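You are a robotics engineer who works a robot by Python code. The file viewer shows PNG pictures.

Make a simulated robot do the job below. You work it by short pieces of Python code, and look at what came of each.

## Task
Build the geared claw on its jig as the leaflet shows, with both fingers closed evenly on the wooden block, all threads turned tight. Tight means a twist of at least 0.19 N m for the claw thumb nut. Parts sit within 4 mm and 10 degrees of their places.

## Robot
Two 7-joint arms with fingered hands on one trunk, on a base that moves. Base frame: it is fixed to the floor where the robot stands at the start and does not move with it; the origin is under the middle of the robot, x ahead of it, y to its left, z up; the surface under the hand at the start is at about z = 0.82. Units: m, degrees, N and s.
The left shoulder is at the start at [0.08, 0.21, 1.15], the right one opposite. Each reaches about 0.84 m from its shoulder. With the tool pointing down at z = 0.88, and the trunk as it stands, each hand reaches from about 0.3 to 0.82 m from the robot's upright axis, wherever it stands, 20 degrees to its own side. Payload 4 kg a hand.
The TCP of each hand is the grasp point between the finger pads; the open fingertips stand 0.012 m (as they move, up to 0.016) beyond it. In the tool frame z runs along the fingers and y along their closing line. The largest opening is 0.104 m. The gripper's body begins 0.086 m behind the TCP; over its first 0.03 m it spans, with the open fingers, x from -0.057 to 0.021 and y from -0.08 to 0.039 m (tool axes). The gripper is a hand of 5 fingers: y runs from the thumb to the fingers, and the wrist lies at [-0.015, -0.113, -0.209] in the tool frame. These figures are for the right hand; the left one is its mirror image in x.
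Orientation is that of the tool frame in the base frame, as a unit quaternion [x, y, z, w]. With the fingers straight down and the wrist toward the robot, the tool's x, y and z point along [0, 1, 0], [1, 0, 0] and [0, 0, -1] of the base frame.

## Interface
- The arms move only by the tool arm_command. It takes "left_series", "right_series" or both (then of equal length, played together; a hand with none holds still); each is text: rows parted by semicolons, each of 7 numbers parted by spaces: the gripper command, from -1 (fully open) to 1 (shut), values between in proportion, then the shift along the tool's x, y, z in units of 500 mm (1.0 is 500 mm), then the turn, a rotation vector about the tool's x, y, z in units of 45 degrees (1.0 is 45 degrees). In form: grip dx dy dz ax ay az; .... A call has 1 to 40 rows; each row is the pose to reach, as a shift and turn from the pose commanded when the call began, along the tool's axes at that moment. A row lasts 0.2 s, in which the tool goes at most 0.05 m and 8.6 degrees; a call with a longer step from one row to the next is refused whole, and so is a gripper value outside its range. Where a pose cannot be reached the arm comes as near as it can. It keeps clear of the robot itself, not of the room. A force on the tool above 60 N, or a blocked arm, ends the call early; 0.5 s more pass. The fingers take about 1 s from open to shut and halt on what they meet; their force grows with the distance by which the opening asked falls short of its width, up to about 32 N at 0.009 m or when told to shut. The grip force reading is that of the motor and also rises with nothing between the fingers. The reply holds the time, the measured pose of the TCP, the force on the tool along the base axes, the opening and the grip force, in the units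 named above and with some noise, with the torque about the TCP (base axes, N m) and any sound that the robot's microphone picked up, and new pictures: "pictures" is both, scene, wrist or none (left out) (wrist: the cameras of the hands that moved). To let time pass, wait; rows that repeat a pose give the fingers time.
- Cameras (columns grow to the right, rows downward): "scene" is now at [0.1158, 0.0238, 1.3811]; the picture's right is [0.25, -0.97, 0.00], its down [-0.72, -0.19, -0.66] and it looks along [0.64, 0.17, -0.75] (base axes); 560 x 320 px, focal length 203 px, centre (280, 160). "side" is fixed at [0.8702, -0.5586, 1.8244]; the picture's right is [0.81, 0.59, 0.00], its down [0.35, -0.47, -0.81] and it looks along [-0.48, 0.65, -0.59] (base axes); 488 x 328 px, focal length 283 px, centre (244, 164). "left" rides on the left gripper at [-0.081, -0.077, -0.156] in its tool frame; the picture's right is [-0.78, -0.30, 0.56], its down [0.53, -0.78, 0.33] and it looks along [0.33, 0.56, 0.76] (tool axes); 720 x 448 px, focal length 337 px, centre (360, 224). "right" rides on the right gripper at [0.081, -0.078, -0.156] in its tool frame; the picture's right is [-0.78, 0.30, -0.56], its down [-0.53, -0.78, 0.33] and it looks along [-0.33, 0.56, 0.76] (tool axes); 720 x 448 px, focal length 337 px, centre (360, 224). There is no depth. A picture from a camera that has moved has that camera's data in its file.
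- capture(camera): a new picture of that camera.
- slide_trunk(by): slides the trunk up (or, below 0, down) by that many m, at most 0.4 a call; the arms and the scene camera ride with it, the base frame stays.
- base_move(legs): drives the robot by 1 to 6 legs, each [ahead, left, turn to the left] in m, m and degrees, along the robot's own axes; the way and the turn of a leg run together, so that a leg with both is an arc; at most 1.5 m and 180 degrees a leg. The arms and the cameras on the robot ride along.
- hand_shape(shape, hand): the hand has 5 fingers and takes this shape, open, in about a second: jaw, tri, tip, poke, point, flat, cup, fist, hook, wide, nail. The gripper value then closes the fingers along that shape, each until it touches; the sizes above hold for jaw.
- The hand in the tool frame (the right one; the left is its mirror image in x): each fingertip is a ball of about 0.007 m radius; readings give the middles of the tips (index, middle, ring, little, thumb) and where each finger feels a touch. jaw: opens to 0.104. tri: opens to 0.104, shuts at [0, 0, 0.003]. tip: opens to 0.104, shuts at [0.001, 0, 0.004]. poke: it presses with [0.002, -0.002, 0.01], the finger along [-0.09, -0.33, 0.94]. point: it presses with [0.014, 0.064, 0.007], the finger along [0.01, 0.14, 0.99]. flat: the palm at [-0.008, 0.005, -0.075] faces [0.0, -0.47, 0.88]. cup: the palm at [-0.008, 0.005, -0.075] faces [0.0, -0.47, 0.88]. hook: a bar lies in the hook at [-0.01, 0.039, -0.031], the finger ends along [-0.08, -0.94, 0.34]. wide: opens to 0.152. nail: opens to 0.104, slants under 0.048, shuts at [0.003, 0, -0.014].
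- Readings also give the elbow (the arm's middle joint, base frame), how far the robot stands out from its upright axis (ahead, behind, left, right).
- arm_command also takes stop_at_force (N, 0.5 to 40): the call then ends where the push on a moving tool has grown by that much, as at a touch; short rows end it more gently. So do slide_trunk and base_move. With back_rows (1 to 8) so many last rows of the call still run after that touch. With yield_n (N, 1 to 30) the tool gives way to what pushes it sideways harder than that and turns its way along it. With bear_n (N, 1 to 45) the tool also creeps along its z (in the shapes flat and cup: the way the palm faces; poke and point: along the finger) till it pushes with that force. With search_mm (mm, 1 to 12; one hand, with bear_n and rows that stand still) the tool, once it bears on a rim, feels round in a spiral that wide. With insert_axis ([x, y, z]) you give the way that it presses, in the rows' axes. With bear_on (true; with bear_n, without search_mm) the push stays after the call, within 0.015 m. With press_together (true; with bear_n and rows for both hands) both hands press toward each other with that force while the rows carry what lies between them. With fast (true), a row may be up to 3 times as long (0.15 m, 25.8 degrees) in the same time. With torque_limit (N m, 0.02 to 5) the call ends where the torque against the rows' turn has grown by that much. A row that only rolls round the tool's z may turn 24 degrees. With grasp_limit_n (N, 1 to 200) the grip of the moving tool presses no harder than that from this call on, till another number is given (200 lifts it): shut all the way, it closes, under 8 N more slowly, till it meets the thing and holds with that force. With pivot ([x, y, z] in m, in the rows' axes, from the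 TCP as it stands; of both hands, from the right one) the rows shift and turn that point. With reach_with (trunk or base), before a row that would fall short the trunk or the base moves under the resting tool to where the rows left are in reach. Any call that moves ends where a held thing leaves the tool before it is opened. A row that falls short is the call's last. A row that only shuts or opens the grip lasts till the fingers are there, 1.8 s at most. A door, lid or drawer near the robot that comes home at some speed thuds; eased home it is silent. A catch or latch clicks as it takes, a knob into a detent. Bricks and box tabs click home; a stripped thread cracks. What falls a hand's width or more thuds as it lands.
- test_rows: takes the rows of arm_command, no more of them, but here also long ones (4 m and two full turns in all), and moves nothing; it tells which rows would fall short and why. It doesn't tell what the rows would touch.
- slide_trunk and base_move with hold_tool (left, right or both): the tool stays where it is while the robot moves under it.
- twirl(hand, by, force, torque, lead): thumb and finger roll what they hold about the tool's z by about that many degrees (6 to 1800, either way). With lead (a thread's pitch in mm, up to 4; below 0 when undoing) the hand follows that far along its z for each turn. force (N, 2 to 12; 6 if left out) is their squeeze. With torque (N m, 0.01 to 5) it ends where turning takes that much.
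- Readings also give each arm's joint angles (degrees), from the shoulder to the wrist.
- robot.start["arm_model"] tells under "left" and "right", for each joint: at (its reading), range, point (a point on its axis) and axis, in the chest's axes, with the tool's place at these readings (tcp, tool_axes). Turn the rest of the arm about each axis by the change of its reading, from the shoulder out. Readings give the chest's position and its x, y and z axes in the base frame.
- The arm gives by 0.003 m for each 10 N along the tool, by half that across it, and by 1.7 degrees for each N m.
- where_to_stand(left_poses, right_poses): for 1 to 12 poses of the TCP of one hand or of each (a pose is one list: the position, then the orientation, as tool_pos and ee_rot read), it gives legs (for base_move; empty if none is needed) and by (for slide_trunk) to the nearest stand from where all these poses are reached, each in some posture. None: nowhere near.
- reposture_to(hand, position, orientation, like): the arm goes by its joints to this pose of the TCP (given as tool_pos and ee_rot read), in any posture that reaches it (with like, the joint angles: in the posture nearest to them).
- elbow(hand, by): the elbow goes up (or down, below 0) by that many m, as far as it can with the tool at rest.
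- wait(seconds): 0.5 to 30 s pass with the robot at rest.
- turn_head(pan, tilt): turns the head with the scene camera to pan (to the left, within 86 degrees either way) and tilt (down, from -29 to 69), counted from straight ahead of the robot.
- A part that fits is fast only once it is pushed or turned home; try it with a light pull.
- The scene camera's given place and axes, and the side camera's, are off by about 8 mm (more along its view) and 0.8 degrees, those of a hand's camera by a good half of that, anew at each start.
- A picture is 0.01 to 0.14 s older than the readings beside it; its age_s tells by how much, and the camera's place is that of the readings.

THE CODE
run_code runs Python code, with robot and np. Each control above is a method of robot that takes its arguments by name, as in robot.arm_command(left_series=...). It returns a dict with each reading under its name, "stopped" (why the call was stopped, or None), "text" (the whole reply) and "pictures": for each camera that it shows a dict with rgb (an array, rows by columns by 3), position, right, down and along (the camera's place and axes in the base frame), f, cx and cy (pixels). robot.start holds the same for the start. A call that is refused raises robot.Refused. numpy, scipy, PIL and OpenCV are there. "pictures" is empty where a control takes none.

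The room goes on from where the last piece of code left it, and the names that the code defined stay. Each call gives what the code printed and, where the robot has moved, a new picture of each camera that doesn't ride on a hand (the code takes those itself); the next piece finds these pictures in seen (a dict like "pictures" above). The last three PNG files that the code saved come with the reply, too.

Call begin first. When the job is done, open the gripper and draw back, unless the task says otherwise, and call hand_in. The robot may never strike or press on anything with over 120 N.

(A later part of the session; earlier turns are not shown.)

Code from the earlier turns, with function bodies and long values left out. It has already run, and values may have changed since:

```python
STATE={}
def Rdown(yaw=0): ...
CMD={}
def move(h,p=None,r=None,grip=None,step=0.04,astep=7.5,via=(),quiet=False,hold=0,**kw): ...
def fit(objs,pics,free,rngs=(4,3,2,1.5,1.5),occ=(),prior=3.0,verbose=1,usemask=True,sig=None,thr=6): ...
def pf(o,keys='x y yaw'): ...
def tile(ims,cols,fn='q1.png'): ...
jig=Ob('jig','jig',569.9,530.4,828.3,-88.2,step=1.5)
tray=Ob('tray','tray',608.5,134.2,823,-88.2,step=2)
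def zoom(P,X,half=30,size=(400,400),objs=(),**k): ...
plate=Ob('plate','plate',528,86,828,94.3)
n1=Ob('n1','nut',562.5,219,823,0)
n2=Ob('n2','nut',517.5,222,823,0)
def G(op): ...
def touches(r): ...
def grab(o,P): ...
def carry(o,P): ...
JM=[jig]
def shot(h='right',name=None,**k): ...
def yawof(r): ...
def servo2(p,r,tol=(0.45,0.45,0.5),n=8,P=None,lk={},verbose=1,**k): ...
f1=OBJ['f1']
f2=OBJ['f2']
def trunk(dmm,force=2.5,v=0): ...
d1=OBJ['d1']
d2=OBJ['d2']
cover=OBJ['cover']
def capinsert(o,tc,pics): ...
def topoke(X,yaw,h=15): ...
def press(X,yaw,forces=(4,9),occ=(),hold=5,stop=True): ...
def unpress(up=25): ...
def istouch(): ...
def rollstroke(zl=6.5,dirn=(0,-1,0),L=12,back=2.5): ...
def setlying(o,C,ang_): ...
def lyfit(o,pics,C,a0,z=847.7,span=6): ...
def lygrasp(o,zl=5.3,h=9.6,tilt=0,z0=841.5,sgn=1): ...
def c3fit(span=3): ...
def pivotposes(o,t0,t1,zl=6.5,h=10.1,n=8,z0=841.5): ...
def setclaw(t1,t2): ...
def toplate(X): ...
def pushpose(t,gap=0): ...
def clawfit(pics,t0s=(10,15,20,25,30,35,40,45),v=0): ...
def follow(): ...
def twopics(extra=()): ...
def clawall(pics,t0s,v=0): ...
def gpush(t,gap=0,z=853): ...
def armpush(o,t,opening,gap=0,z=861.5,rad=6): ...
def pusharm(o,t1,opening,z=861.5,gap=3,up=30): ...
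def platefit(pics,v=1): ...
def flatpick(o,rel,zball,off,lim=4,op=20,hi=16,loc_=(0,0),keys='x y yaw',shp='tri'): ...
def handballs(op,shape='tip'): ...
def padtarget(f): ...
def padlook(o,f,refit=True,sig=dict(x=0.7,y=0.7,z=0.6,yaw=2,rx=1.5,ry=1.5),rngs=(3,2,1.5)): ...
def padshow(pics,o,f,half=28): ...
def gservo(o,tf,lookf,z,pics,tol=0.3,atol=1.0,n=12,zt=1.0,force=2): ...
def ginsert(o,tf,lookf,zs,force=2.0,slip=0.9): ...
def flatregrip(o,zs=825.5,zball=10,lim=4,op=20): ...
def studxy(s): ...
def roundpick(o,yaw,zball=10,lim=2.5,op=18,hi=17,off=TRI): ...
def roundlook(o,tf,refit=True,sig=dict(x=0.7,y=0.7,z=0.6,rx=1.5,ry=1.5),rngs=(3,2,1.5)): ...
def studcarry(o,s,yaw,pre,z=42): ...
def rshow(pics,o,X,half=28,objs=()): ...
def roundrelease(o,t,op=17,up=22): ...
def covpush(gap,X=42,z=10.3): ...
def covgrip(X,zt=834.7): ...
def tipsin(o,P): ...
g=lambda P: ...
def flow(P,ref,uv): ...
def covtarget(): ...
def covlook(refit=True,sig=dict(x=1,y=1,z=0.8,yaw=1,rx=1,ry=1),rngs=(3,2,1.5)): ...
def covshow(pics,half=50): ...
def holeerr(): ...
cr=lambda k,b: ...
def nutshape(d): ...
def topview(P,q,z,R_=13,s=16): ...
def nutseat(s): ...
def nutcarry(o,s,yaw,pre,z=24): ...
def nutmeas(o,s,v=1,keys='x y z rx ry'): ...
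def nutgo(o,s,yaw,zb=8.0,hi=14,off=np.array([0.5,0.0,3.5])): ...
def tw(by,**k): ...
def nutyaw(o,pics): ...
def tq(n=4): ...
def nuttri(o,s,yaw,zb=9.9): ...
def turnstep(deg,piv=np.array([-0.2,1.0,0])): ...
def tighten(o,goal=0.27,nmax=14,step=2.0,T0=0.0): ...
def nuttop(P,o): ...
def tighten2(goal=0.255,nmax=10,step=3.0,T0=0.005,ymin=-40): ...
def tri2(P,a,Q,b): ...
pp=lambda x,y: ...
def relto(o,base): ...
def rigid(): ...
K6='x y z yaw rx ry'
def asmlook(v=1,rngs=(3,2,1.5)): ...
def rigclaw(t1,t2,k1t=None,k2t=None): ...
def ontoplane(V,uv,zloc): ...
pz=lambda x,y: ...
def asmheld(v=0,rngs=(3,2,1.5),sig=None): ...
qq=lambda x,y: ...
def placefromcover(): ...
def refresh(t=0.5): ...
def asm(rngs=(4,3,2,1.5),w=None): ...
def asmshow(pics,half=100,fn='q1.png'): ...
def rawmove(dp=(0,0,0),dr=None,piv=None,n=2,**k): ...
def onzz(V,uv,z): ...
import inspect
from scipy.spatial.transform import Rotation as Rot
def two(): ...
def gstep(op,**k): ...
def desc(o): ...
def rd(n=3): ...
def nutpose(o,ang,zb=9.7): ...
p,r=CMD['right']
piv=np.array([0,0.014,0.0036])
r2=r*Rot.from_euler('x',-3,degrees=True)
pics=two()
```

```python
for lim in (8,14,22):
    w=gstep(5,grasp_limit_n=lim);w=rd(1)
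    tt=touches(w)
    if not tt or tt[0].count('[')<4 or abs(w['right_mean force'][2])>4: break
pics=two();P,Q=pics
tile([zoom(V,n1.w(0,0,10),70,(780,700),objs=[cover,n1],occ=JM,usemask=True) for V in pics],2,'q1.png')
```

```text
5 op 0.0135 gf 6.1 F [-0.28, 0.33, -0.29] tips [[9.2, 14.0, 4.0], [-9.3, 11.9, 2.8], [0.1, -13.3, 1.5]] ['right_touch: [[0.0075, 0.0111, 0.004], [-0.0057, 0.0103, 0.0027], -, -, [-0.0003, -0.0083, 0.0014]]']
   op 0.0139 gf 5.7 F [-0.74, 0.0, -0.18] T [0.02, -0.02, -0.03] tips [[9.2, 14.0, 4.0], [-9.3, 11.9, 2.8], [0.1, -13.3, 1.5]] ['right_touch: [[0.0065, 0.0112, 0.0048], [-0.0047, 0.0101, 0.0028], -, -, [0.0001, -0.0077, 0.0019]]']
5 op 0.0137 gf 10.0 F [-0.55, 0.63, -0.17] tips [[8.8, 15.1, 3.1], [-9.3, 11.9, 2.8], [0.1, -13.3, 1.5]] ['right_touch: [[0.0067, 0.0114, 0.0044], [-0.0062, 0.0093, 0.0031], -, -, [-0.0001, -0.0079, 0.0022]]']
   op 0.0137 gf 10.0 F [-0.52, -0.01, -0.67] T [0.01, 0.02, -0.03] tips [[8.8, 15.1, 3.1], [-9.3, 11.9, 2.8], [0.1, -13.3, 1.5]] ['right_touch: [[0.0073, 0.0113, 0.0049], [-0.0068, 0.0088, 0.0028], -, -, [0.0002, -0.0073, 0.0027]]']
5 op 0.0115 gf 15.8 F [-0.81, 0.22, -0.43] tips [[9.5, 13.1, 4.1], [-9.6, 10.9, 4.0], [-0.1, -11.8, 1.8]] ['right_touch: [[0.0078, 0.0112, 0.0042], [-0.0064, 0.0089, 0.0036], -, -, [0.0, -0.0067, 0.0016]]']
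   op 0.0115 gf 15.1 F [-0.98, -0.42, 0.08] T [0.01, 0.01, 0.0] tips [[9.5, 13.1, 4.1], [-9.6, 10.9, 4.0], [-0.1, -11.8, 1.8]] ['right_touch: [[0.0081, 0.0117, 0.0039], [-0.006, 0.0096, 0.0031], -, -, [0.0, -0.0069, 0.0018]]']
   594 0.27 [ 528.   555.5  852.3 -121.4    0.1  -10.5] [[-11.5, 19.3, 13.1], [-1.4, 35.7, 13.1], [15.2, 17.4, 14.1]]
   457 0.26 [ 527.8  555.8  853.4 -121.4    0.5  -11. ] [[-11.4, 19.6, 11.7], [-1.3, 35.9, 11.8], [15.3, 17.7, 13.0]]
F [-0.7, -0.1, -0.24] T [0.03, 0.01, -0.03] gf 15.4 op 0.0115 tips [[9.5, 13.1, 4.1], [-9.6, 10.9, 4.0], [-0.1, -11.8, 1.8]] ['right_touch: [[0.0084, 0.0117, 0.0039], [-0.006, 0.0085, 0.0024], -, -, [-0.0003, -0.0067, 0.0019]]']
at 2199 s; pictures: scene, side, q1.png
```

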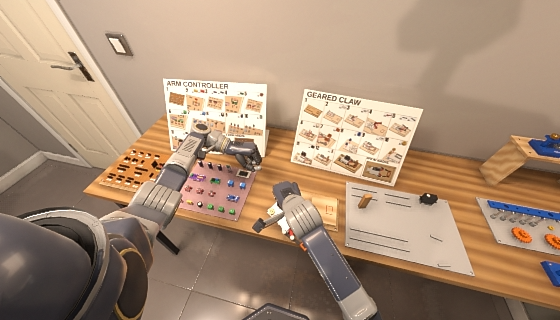

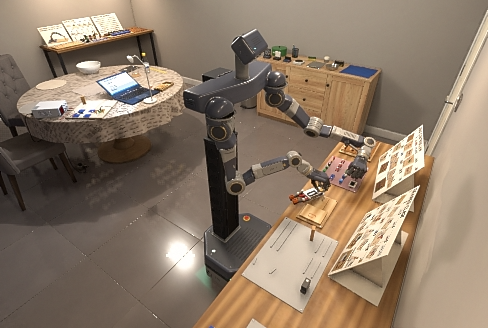

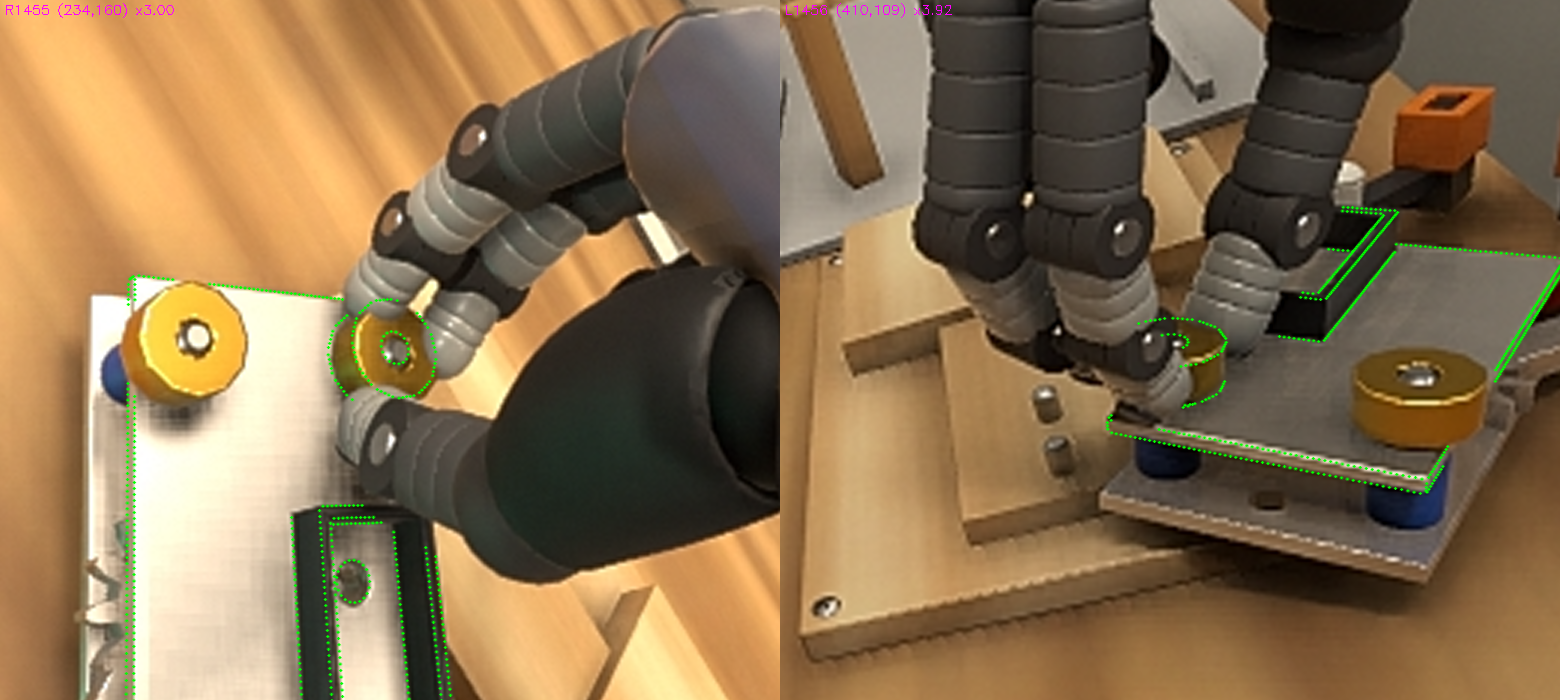

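```python
def held2(show=True):
    global pics
    w=refresh();mv=[q for q in JM if q is not jig]
    P=shot(marks=[jig,tray],occ=mv,verbose=0);Q=shot('left',marks=[jig,tray],occ=mv,verbose=0)
    carry(cover,P);placefromcover()
    res=fit([cover],[P,Q],pf(cover,K6),occ=[n1,n2],thr=4,rngs=(6,4,3,2,1.5),verbose=0);placefromcover()
    t,Rm=cover.T();cover.held=(P['vr'].inv().apply(t-P['vp']*1000),P['vr'].inv()*Rot.from_matrix(Rm))
    z=cover.held[1].apply([0,0,1])
    print('plate',np.round([plate.v[k] for k in K6.split()],1),'fit',res[0],round(float(res[1]),2),'held',np.round(cover.held[0],1),'tilt in hand',np.round(np.degrees(z[:2]),1),'F',w['right_mean force'],'T',w['right_ft_torque'],'gf',w['right_grasp_force'],'op',w['right_opening'])
    print('    tips',tipsin(cover,P),touches(w))
    pics=[P,Q];return pics
grab(cover,pics[0])
for d in (2,3):
    trunk(d,None);held2()
asmshow(pics)
```

```text
in hand [22.31 -6.1  15.51] x-axis angle -115.17 tilt [-0.33  2.74]
plate [ 534.7  561.9  836.9 -119.3    1.4  -12.3] fit 1044 0.27 held [22.1 -6.3 15.8] tilt in hand [0.2 1.2] F [-0.24, 0.22, -1.04] T [0.0, -0.05, -0.02] gf 15.7 op 0.0111
    tips [[-11.7, 19.7, 12.0], [-1.5, 36.0, 12.0], [14.9, 17.6, 13.8]] ['right_touch: [[0.0079, 0.0116, 0.004], [-0.0057, 0.0083, 0.0028], -, -, [-0.0006, -0.0068, 0.0016]]']
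plate [ 534.4  560.6  839.3 -114.9    2.9  -13.6] fit 986 0.46 held [21.  -7.4 16.5] tilt in hand [-0.3 -0.7] F [-0.57, 0.17, -2.58] T [0.02, 0.01, -0.03] gf 20.2 op 0.01
    tips [[-11.7, 19.3, 12.1], [-1.3, 34.4, 13.5], [14.9, 16.1, 15.1]] ['right_touch: [[0.0085, 0.011, 0.0037], [-0.0052, 0.0094, 0.0043], -, -, [-0.0021, -0.0077, 0.0023]]']
at 2202 s; pictures: scene, side, q1.png
```

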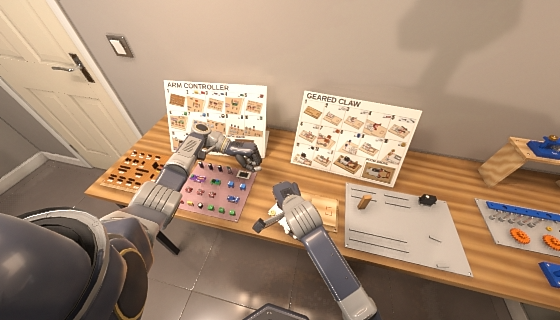

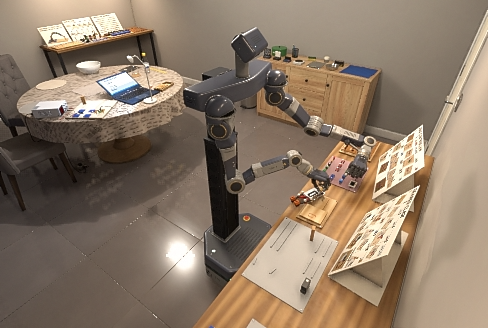

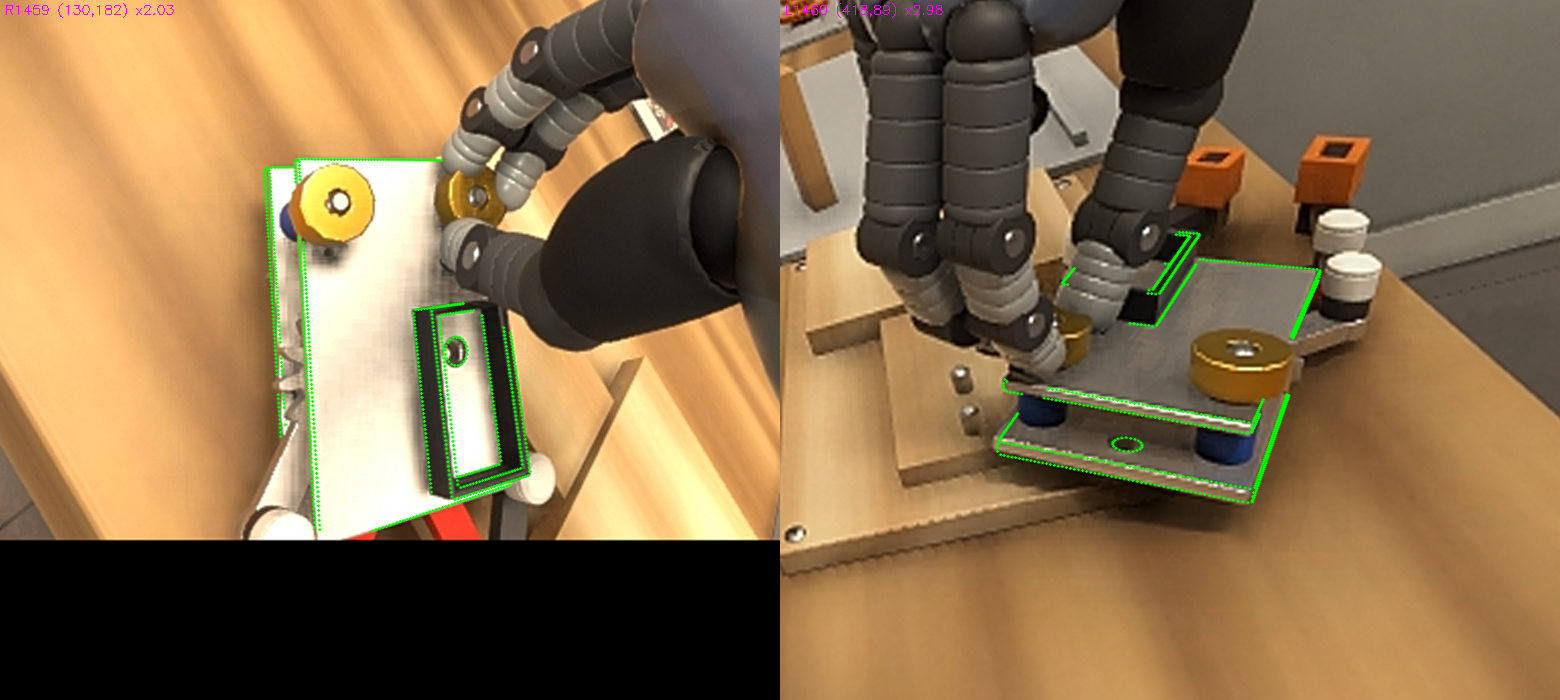

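```python
held2()
T,F,w=tq(6);print(T,F)
held2()
P,Q=pics
print('plate corners z',[np.round(plate.w(x,y,0),1).tolist() for x,y in((-10,-29.6),(-10,29.6),(88,-29.6),(88,29.6))])
from PIL import Image
tile([zoom(Q,n1.w(0,0,8),30,(780,700)),zoom(Q,plate.w(110,0,10),90,(780,700),objs=[plate,f1,f2,d1,d2],occ=JM,usemask=True)],2,'q1.png')
```

```text
plate [ 535.1  559.8  839.  -114.7    1.7  -15.1] fit 1024 0.24 held [20.6 -7.5 16.9] tilt in hand [ 1.5 -1.3] F [0.15, -0.45, -2.29] T [-0.02, 0.0, -0.03] gf 19.4 op 0.0101
    tips [[-11.0, 20.3, 12.2], [-0.8, 35.4, 12.6], [15.1, 17.3, 14.6]] ['right_touch: [[0.0066, 0.0102, 0.0045], [-0.0065, 0.0089, 0.0039], -, -, [-0.0005, -0.0076, 0.0018]]']
[ 0.025  -0.035   0.0033] [-0.1833  0.2167 -2.0833]
plate [ 535.8  561.   839.1 -117.8    1.7  -14.9] fit 1045 0.26 held [21.4 -6.5 17. ] tilt in hand [ 1.4 -1.1] F [0.46, -0.08, -2.24] T [0.04, -0.01, -0.03] gf 18.9 op 0.0104
    tips [[-11.4, 21.3, 12.8], [-1.5, 35.4, 12.7], [14.3, 16.0, 15.6]] ['right_touch: [[0.007, 0.0112, 0.0037], [-0.006, 0.0093, 0.004], -, -, [-0.0003, -0.0081, 0.0023]]']
plate corners z [[514.9, 583.7, 834.2], [565.6, 555.9, 846.9], [471.0, 497.2, 819.9], [521.8, 469.4, 832.6]]
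at 2206 s; pictures: scene, side, q1.png
```

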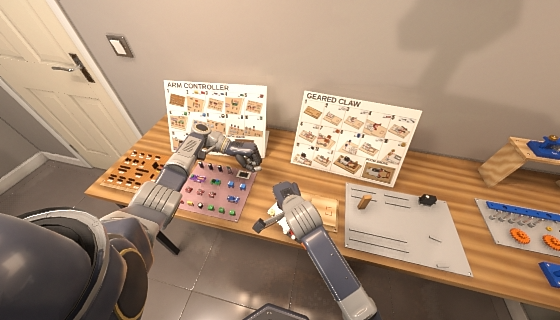

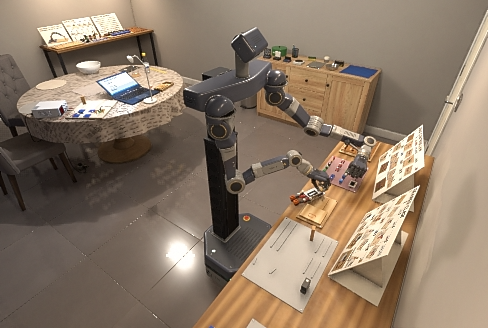

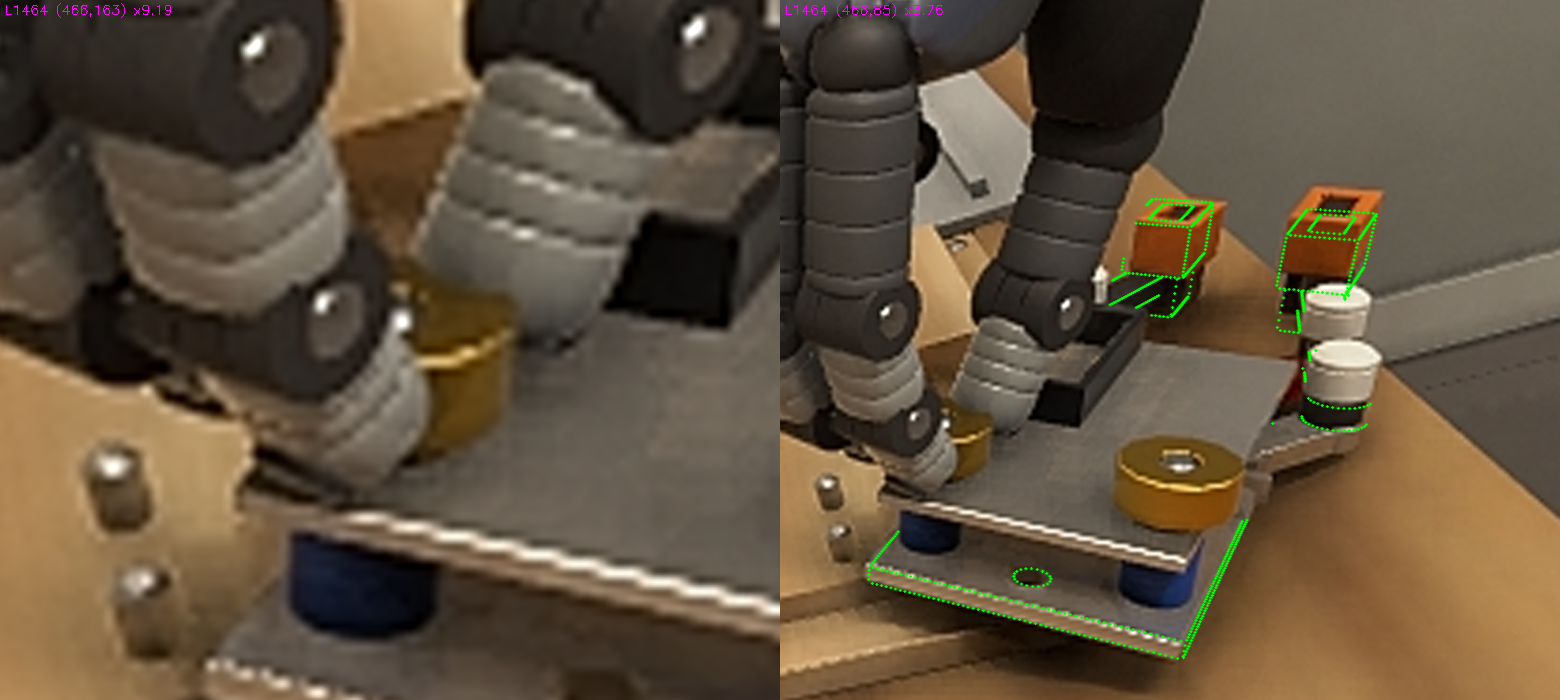

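```python
move('right',CMD['right'][0]+[-0.003,-0.002,0],step=0.002,quiet=True,hold=1)
for i in range(5):
    trunk(-1.5,None);w=refresh();print(w['right_mean force'])
    if w['right_mean force'][2]>-0.6: break
held2()
w=gstep(24)
pics=two()
trunk(30,3)
pics=two();asmshow(pics)
```

```text
[-0.06, 0.75, -0.87]
[-0.81, 0.18, -1.18]
[0.24, 0.73, -0.11]
plate [ 530.6  558.9  835.3 -116.5    1.3  -11. ] fit 1019 0.27 held [21.2 -7.3 15.6] tilt in hand [-0.4  2.3] F [0.08, 0.9, 0.36] T [0.02, -0.01, -0.01] gf 15.0 op 0.0114
    tips [[-11.7, 20.2, 12.1], [-1.0, 34.5, 12.3], [14.1, 16.1, 14.5]] ['right_touch: [[0.0063, 0.0106, 0.0036], [-0.006, 0.009, 0.0041], -, -, [-0.0008, -0.0066, 0.0017]]']
24 op 0.023 gf 0.1 F [-0.37, -0.39, 1.53] tips [[9.1, 18.8, 3.7], [-8.2, 18.1, 4.0], [-0.5, -19.5, 2.5]] []
   567 0.28 [ 524.   552.8  851.9 -119.3    0.3  -11. ] [[-18.1, 23.2, 14.3], [-9.6, 38.3, 14.0], [20.3, 14.2, 13.9]]
   473 0.25 [ 523.2  553.   852.2 -120.1    0.3  -11.2] [[-18.7, 23.8, 13.7], [-10.3, 39.0, 13.4], [19.9, 15.3, 13.5]]
F [-0.19, -0.08, 1.69] T [0.01, 0.02, -0.02] gf 0.2 op 0.023 tips [[9.1, 18.8, 3.7], [-8.2, 18.1, 4.0], [-0.5, -19.5, 2.5]] []
   651 0.23 [ 522.6  553.5  851.7 -120.5   -0.2  -12. ] [[-22.2, 30.7, 41.9], [-14.0, 45.9, 41.4], [16.4, 22.4, 41.8]]
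   645 0.24 [ 522.2  553.7  852.8 -120.2    0.6  -12.4] [[-22.6, 31.0, 40.4], [-14.3, 46.2, 40.0], [16.0, 22.6, 40.9]]
F [0.38, 0.18, 0.04] T [-0.02, 0.05, -0.03] gf 0.0 op 0.0229 tips [[9.1, 18.8, 3.7], [-8.2, 18.1, 4.0], [-0.5, -19.5, 2.5]] []
at 2218 s; pictures: scene, side, q1.png
```

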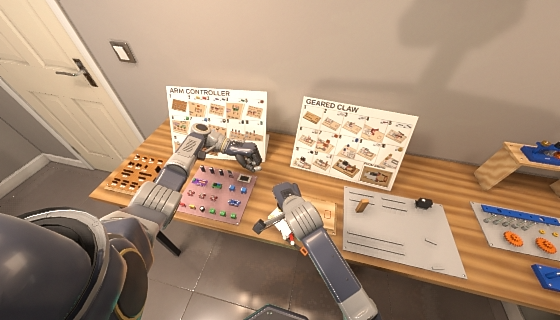

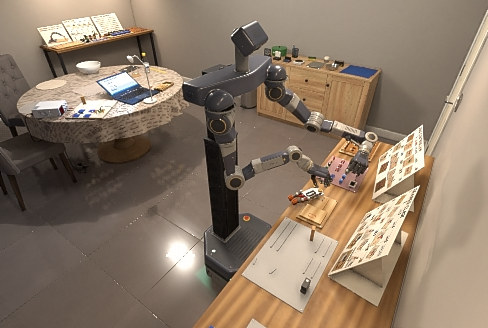

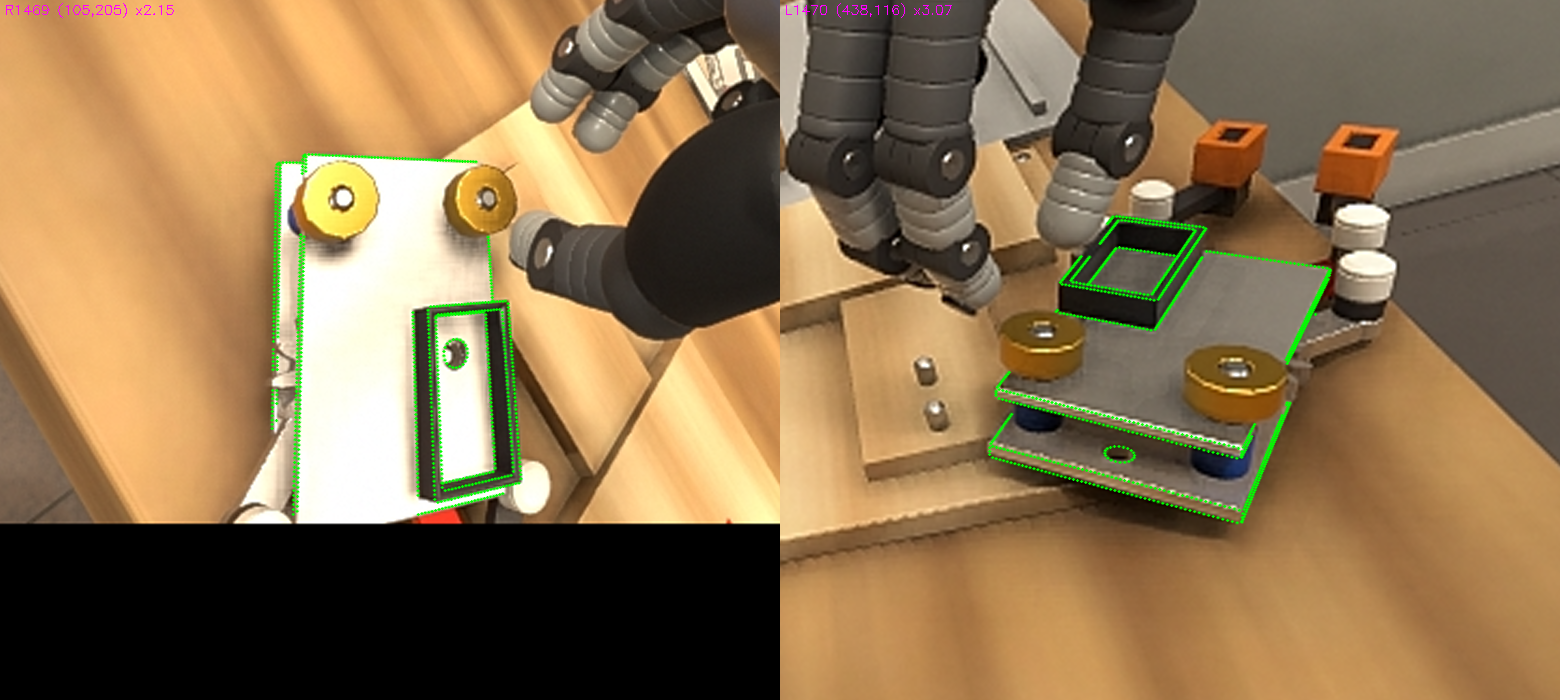

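```python
def gearpose(zt=9.8,X=48.0,Yc=-0.8):
    t,Rm=plate.T();rg=Rot.from_matrix(Rm)*Rdown(90)
    return plate.w(X,Yc,zt)-rg.apply([0.1,0,3.1]),rg
pg,rg=gearpose();up=-rg.apply([0,0,1]);print(pg,yawof(rg))
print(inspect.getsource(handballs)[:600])
move('right',CMD['right'][0]+[0,0,0.015],quiet=True,step=0.01,grip=G(68))
move('right',(pg+up*45)/1000,rg,step=0.012,hold=2,quiet=True,grip=G(68))
pics=two()
pg,rg=gearpose();up=-rg.apply([0,0,1])
move('right',(pg+up*16)/1000,rg,step=0.008,hold=2,quiet=True,stop_at_force=3)
pics=two();print(tipsin(plate,pics[0]));asmshow(pics)
```

```text
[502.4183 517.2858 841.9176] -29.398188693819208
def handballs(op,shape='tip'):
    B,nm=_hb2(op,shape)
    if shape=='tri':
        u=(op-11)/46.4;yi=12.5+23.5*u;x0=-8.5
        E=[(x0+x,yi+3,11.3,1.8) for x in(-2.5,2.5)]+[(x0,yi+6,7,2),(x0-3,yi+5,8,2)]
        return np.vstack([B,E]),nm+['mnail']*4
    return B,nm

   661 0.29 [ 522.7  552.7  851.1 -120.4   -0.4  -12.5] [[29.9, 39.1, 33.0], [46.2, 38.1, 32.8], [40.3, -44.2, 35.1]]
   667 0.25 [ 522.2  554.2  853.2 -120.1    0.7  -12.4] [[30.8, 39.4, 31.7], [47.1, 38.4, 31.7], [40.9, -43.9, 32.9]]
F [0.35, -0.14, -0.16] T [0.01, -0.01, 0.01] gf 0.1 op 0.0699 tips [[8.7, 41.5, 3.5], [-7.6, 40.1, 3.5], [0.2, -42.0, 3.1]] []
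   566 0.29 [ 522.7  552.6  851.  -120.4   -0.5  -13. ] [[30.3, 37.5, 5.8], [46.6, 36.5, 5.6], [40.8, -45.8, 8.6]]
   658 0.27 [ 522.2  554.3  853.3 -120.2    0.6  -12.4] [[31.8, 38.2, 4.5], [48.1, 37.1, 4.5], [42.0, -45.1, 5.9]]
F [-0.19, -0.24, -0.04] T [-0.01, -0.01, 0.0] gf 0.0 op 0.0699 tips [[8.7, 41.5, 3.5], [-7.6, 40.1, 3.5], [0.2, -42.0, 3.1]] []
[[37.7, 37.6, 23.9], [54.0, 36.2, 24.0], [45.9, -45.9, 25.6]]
at 2224 s; pictures: scene, side, q1.png
```

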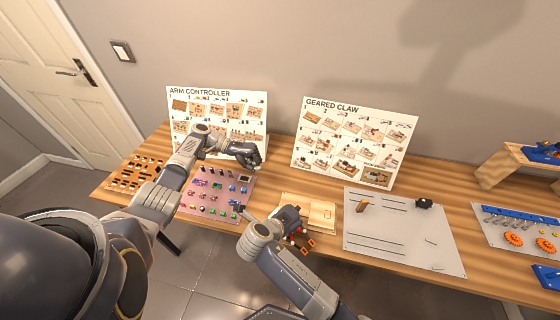

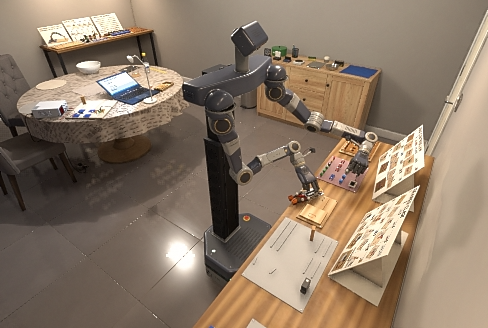

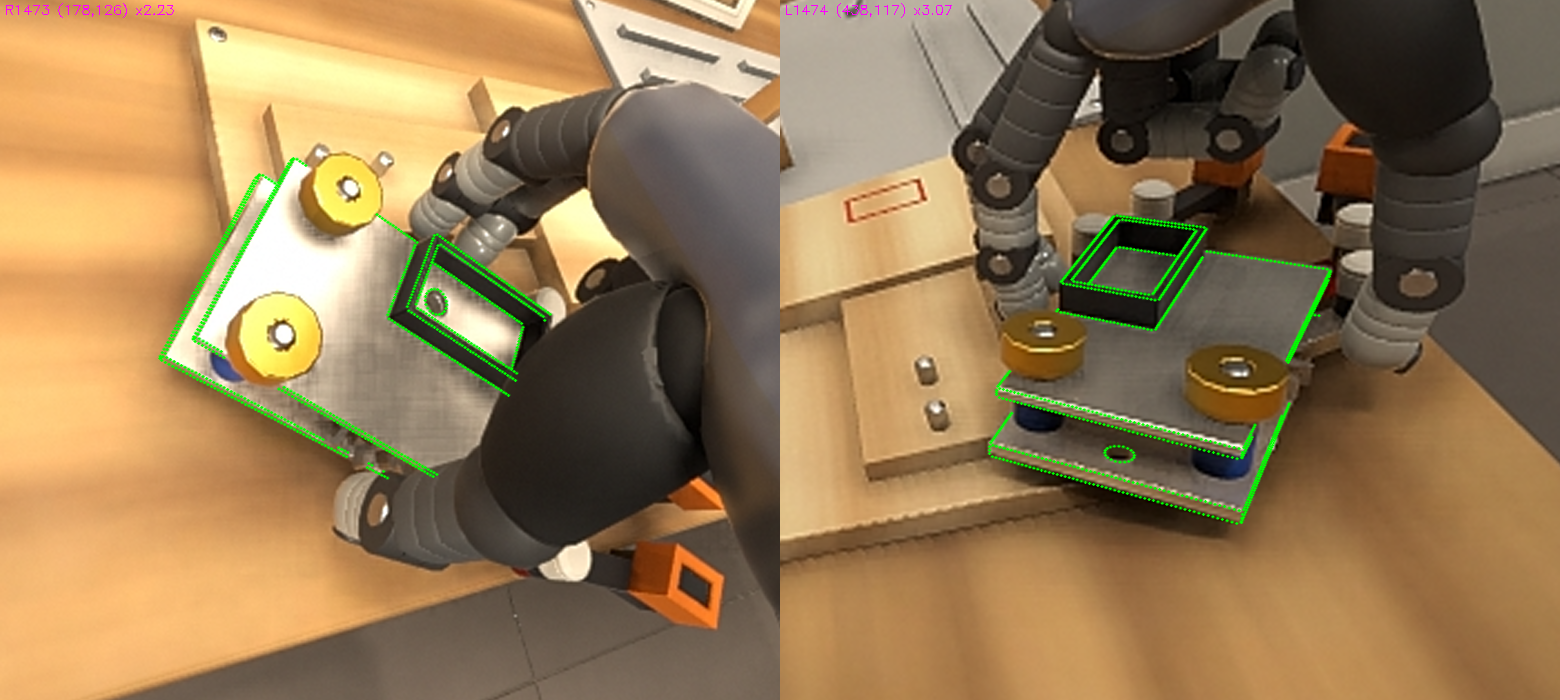

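```python
pg,rg=gearpose();up=-rg.apply([0,0,1])
lk=dict(occ=[q for q in JM if q is not jig],marks=[jig,tray])
P=servo2(pg+up*15+[1,0,0],rg,tol=(0.8,0.8,1.5),lk=lk,step=0.003,n=5)
P=servo2(pg+[0,0,7],rg,tol=(0.5,0.5,1.2),lk=lk,step=0.003,n=8)
pics=two();print(tipsin(plate,pics[0]))
pg,rg2=gearpose();P=pics[0];print(P['vp']*1000-pg)
for i in range(6):
    dz=min(2.0,P['vp'][2]*1000-pg[2]+0.6)
    if dz<0.3: break
    trunk(-dz,None);w=refresh();P=shot(verbose=0,**lk);print('%.1f'%(P['vp'][2]*1000-pg[2]),w['right_mean force'],touches(w))
    if w['right_mean force'][2]>0.9: break
pics=two();P,Q=pics;print(tipsin(plate,P))
T=P['vp']*1000+P['vr'].apply(np.array(STATE['right_fingertips'])[[0,1,4]]*1000);print(T)
tile([zoom(Q,T[2],32,(760,700)),zoom(Q,T[0],42,(760,700)),zoom(P,T[2],32,(760,700)),zoom(P,T[0],32,(760,700))],2,'q1.png')
```

```text
servo2 1 err [ 0.34 -0.55 -0.14] [ 0.34  0.46 -0.15] F [0.1, -0.3, 0.0]
servo2 2 err [-0.27 -0.3   0.33] [-0.07 -0.14 -0.14] F [-0.8, -0.4, -0.3]
   521 0.27 [ 522.5  552.8  851.5 -120.3   -0.3  -12.8] [[31.6, 42.0, -1.9], [47.9, 41.0, -2.1], [42.0, -41.3, -1.0]]
   665 0.26 [ 522.2  554.2  853.2 -120.2    0.6  -12.4] [[32.9, 42.6, -2.7], [49.2, 41.6, -2.8], [43.2, -40.7, -2.8]]
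F [-0.29, 0.2, 0.49] T [-0.01, -0.02, 0.02] gf 0.0 op 0.0699 tips [[8.7, 41.5, 3.5], [-7.6, 40.1, 3.5], [0.2, -42.0, 3.1]] []
[[39.1, 42.1, 16.5], [55.3, 40.7, 16.5], [47.3, -41.4, 16.4]]
[-0.1183 -0.3472  7.0156]
4.7 [0.26, 0.08, 0.23] []
2.7 [-0.09, -0.2, 0.02] []
1.2 [-0.04, 0.0, 0.38] []
-0.9 [0.11, 0.19, 0.64] []
   538 0.27 [ 522.8  552.5  851.  -120.5   -0.6  -12.8] [[31.8, 40.0, -9.8], [48.1, 39.2, -10.1], [43.7, -43.8, -7.5]]
   658 0.25 [ 522.3  554.5  853.4 -120.2    0.7  -12.3] [[33.8, 41.1, -11.0], [50.1, 40.2, -11.1], [45.4, -42.8, -10.1]]
F [-0.37, 0.27, 0.08] T [-0.02, 0.02, 0.01] gf 0.0 op 0.0665 tips [[8.7, 41.5, 3.5], [-7.6, 40.1, 3.5], [-0.3, -42.7, 2.0]] []
[[39.7, 40.4, 8.4], [56.0, 39.1, 8.4], [49.3, -43.8, 9.5]]
[[542.7168 504.7176 845.9981]
 [533.9751 491.0602 843.8279]
 [465.9289 536.9455 830.5753]]
at 2233 s; pictures: scene, side, q1.png
```

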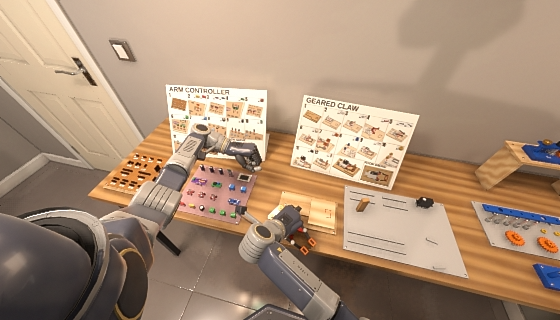

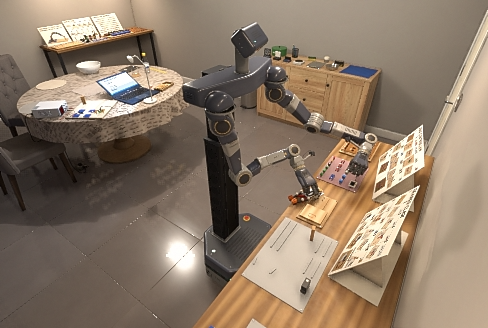

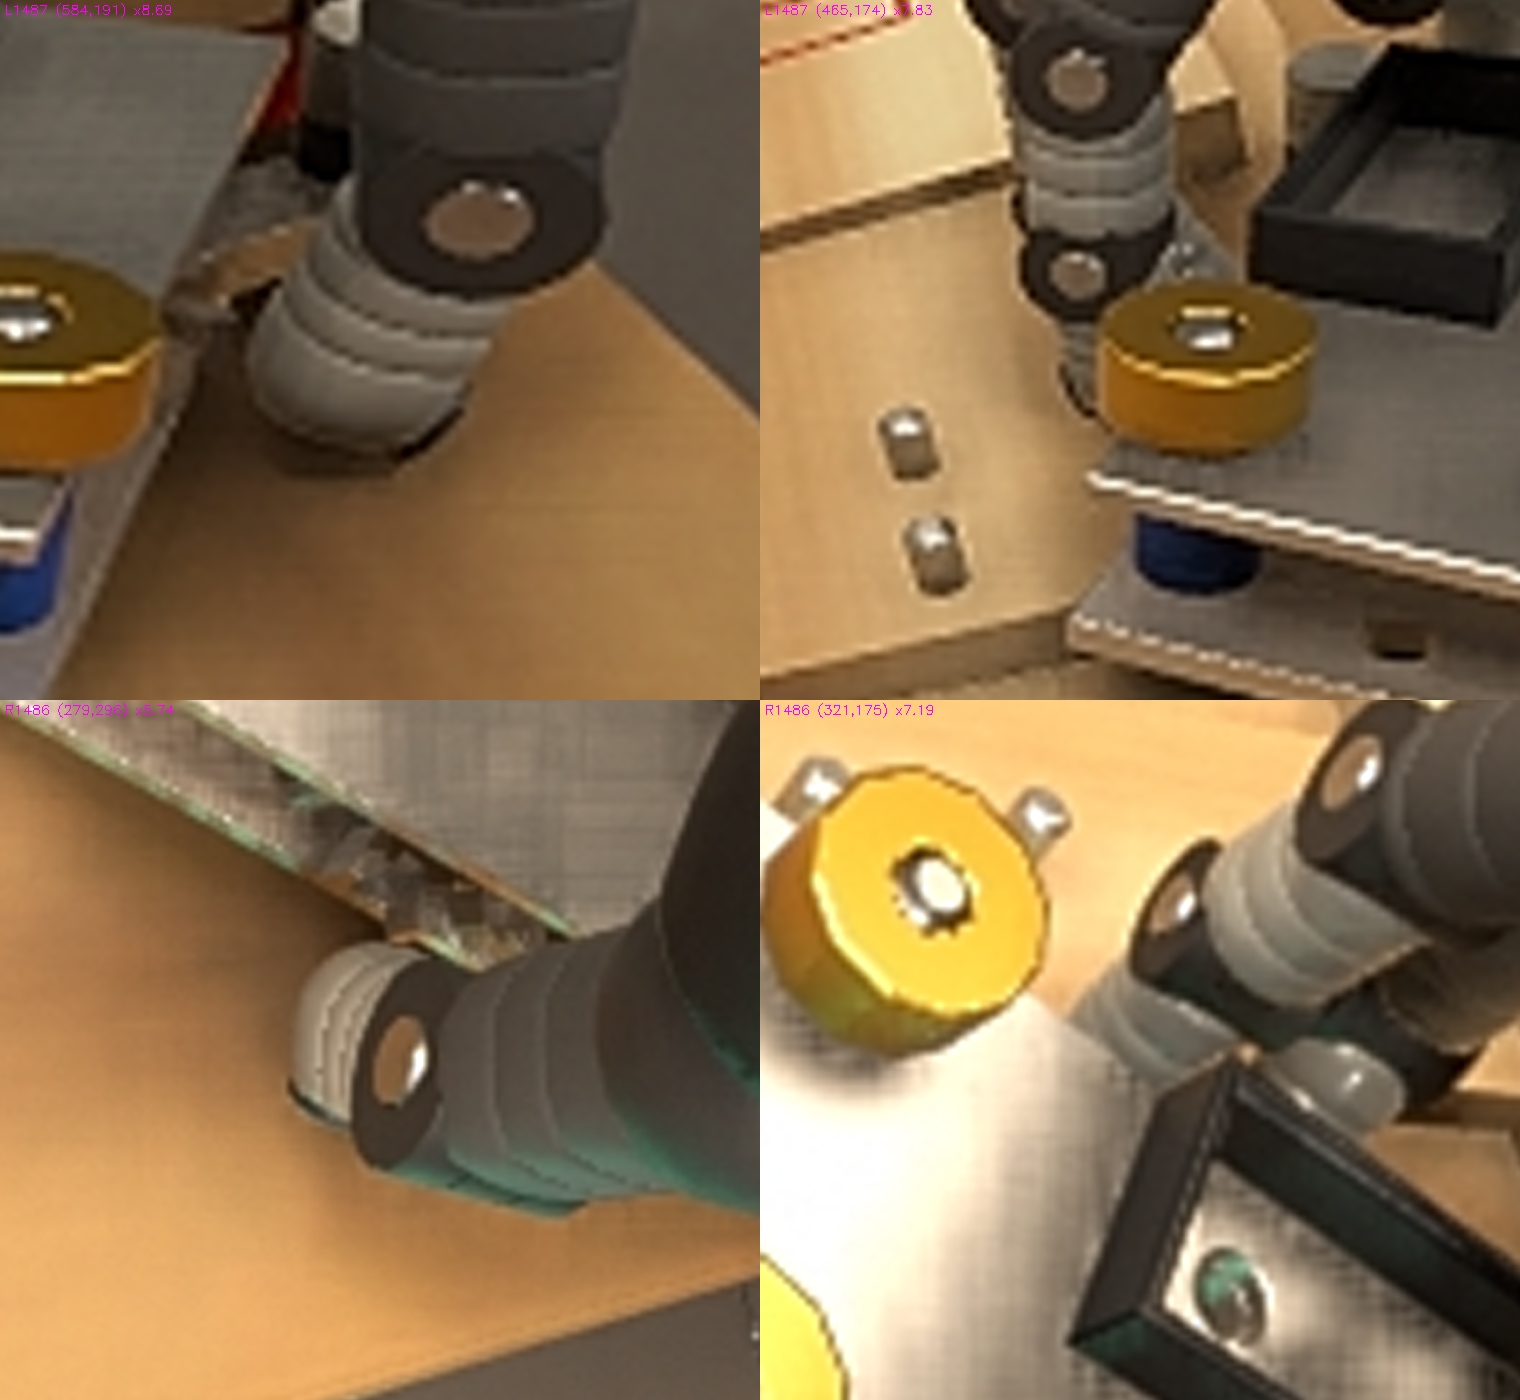

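```python
w=gstep(63,grasp_limit_n=4)
w=gstep(56)
rd(2)
pics=two();P,Q=pics;print(tipsin(plate,P))
T=P['vp']*1000+P['vr'].apply(np.array(STATE['right_fingertips'])[[0,1,4]]*1000)
tile([zoom(Q,T[2],32,(760,700)),zoom(P,T[2],32,(760,700))],2,'q1.png')
```

```text
63 op 0.0634 gf 0.1 F [0.02, 0.1, 0.37] tips [[8.7, 38.9, 3.9], [-9.0, 39.0, 4.2], [0.4, -40.7, 3.1]] ['right_touch: [[0.0108, 0.0412, 0.0119], -, -, -, -]']
56 op 0.0588 gf 3.5 F [-0.01, -0.14, -0.08] tips [[8.6, 36.4, 3.8], [-8.2, 37.0, 4.6], [0.0, -36.8, 2.8]] ['right_touch: [[0.0089, 0.031, 0.0051], [-0.008, 0.031, 0.0039], -, -, [0.0002, -0.0313, 0.0027]]']
   op 0.0588 gf 4.6 F [-0.2, -0.08, 0.36] T [-0.02, -0.04, 0.01] tips [[8.6, 36.4, 3.8], [-8.2, 37.0, 4.6], [0.0, -36.8, 2.8]] ['right_touch: [[0.0089, 0.0307, 0.0056], [-0.0082, 0.0312, 0.0037], -, -, [-0.0006, -0.0307, 0.0037]]']
   op 0.0588 gf 4.0 F [0.0, -0.39, 0.3] T [0.01, -0.01, 0.05] tips [[8.6, 36.4, 3.8], [-8.2, 37.0, 4.6], [0.0, -36.8, 2.8]] ['right_touch: [[0.0085, 0.0314, 0.0066], [-0.0076, 0.0317, 0.0038], -, -, [0.0003, -0.0313, 0.0031]]']
   520 0.29 [ 524.   551.4  851.  -121.4   -0.6  -12.5] [[31.2, 33.8, -9.8], [47.9, 35.2, -11.0], [43.4, -38.9, -8.4]]
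   658 0.23 [ 523.4  553.3  853.6 -121.1    0.7  -12.1] [[33.1, 35.0, -11.3], [49.8, 36.4, -12.2], [45.1, -37.7, -11.0]]
F [0.1, -0.26, 0.36] T [0.0, 0.02, -0.01] gf 3.8 op 0.0588 tips [[8.6, 36.4, 3.8], [-8.2, 37.0, 4.6], [0.0, -36.8, 2.8]] ['right_touch: [[0.009, 0.0308, 0.0062], [-0.0078, 0.0311, 0.0034], -, -, [0.0004, -0.0317, 0.0022]]']
[[38.9, 34.3, 8.2], [55.6, 35.3, 7.3], [49.1, -38.7, 8.7]]
at 2237 s; pictures: scene, side, q1.png
```

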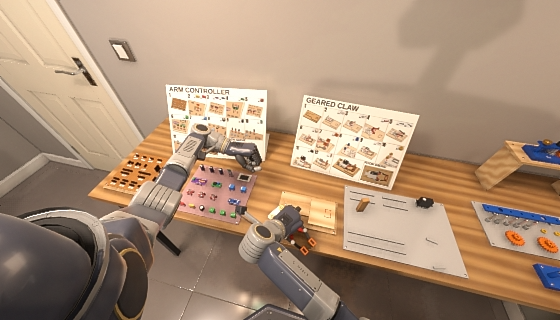

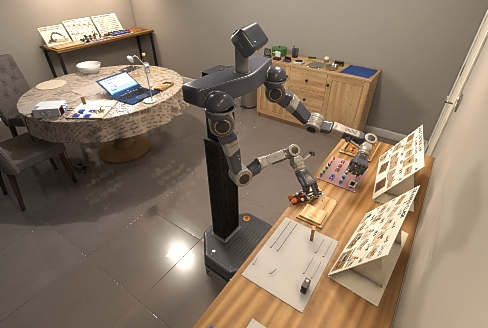

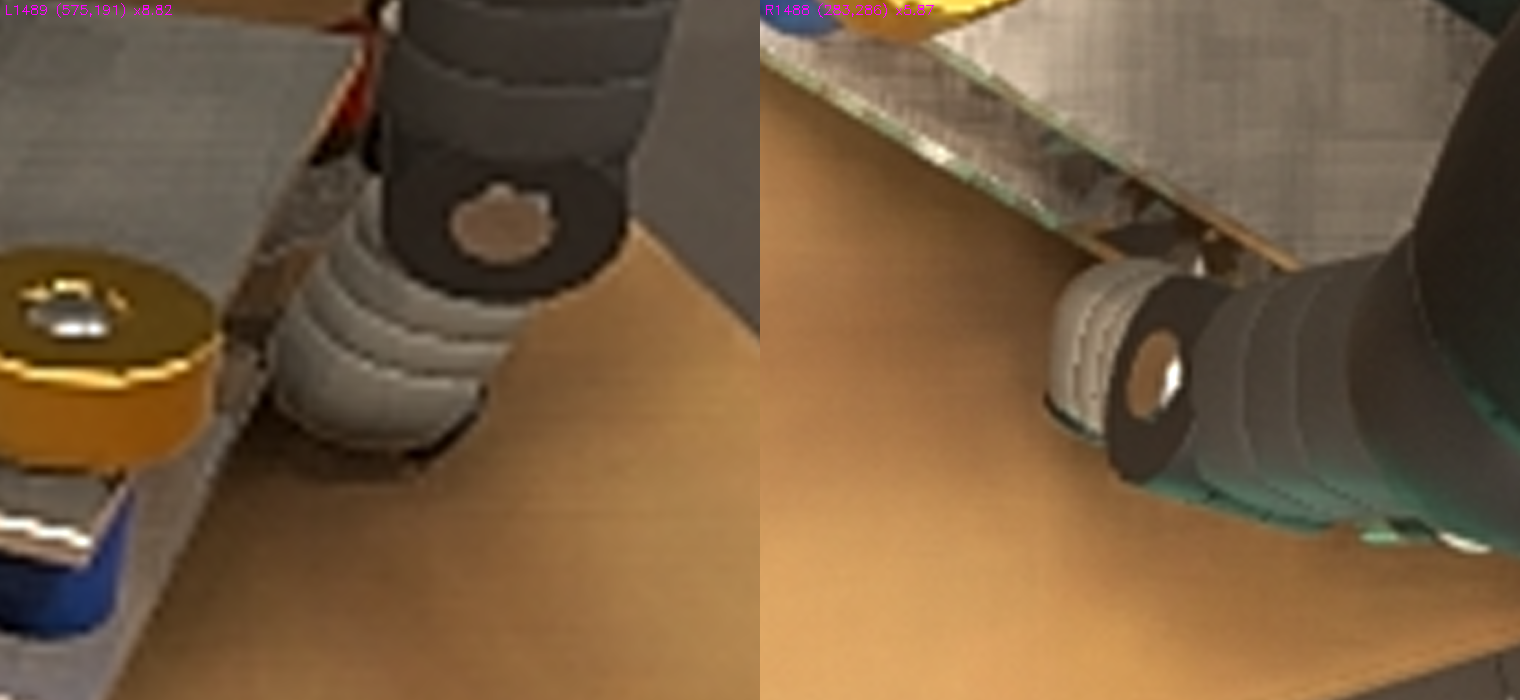

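```python
ok=True
for lim in (8,12):
    w=gstep(48,grasp_limit_n=lim);w=rd(1)
    tt=touches(w)
    if not tt or tt[0].count('[')<4 or abs(w['right_mean force'][2])>4: ok=False;break
pics=two();grab(cover,pics[0])
if ok:
    for d in (2,3):
        trunk(d,None);held2();print('    in plate',tipsin(plate,pics[0]))
asmshow(pics)
```

```text
48 op 0.0573 gf 7.3 F [-0.46, 0.23, 0.43] tips [[8.6, 36.4, 3.8], [-8.9, 37.1, 3.6], [0.1, -35.5, 3.5]] ['right_touch: [[0.0087, 0.0312, 0.0067], [-0.0079, 0.0321, 0.005], -, -, [0.0002, -0.0308, 0.0033]]']
   op 0.0573 gf 7.7 F [-0.5, -0.06, 0.44] T [0.01, -0.03, 0.01] tips [[8.6, 36.4, 3.8], [-8.9, 37.1, 3.6], [0.1, -35.5, 3.5]] ['right_touch: [[0.0084, 0.0309, 0.0057], [-0.0083, 0.0319, 0.0041], -, -, [0.0004, -0.031, 0.003]]']
48 op 0.0556 gf 12.3 F [0.07, 0.44, 0.75] tips [[9.4, 34.9, 4.9], [-9.5, 36.0, 4.3], [-1.2, -35.7, 2.7]] ['right_touch: [[0.0079, 0.0311, 0.006], [-0.0086, 0.0306, 0.0039], -, -, [0.0002, -0.0312, 0.0027]]']
   op 0.0556 gf 11.7 F [-0.08, 0.07, 0.17] T [0.04, -0.04, 0.01] tips [[9.4, 34.9, 4.9], [-9.5, 36.0, 4.3], [-1.2, -35.7, 2.7]] ['right_touch: [[0.0078, 0.0306, 0.005], [-0.0087, 0.0305, 0.0041], -, -, [0.0003, -0.0312, 0.0033]]']
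   510 0.3 [ 524.2  551.3  850.8 -121.5   -0.8  -11.8] [[30.4, 32.2, -10.5], [49.2, 34.3, -10.5], [44.6, -37.8, -8.7]]
   665 0.24 [ 523.6  552.7  852.8 -121.1    0.6  -11.3] [[31.7, 33.1, -11.4], [50.5, 35.1, -11.1], [45.7, -36.9, -10.9]]
F [0.39, 0.17, 0.0] T [-0.01, -0.02, 0.02] gf 11.5 op 0.0556 tips [[9.4, 34.9, 4.9], [-9.5, 36.0, 4.3], [-1.2, -35.7, 2.7]] ['right_touch: [[0.0083, 0.0315, 0.0045], [-0.0083, 0.0309, 0.0042], -, -, [0.0, -0.0318, 0.0025]]']
in hand [42.26  3.94 -5.62] x-axis angle -177.18 tilt [1.38 0.65]
plate [ 531.2  555.4  835.6 -122.8    1.2  -11.4] fit 1089 0.25 held [40.7  5.4 -5.2] tilt in hand [0.9 1.1] F [-0.75, -0.21, -1.14] T [0.0, -0.04, -0.01] gf 12.2 op 0.0538
    tips [[29.6, 32.0, -8.7], [46.1, 34.9, -9.0], [44.1, -36.0, -9.0]] ['right_touch: [[0.0071, 0.0298, 0.0047], [-0.0093, 0.0307, 0.0036], -, -, [0.0, -0.0314, 0.0023]]']
    in plate [[36.2, 31.9, 10.0], [52.8, 34.4, 9.9], [49.0, -36.4, 9.4]]
plate [ 530.7  555.   837.1 -121.6   -0.8  -15.2] fit 1191 0.3 held [39.3  4.1 -1.3] tilt in hand [ 1.  -3.5] F [-0.79, 0.84, 2.63] T [0.08, 0.13, -0.01] gf 11.7 op 0.0523
    tips [[27.3, 31.4, -7.4], [45.4, 34.3, -7.7], [40.8, -35.8, -3.2]] ['right_touch: [[0.0057, 0.0297, 0.0056], [-0.0073, 0.0314, 0.0033], -, -, -]']
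    in plate [[33.9, 31.4, 11.2], [52.1, 33.8, 11.2], [45.6, -36.2, 15.2]]
at 2244 s; pictures: scene, side, q1.png
```

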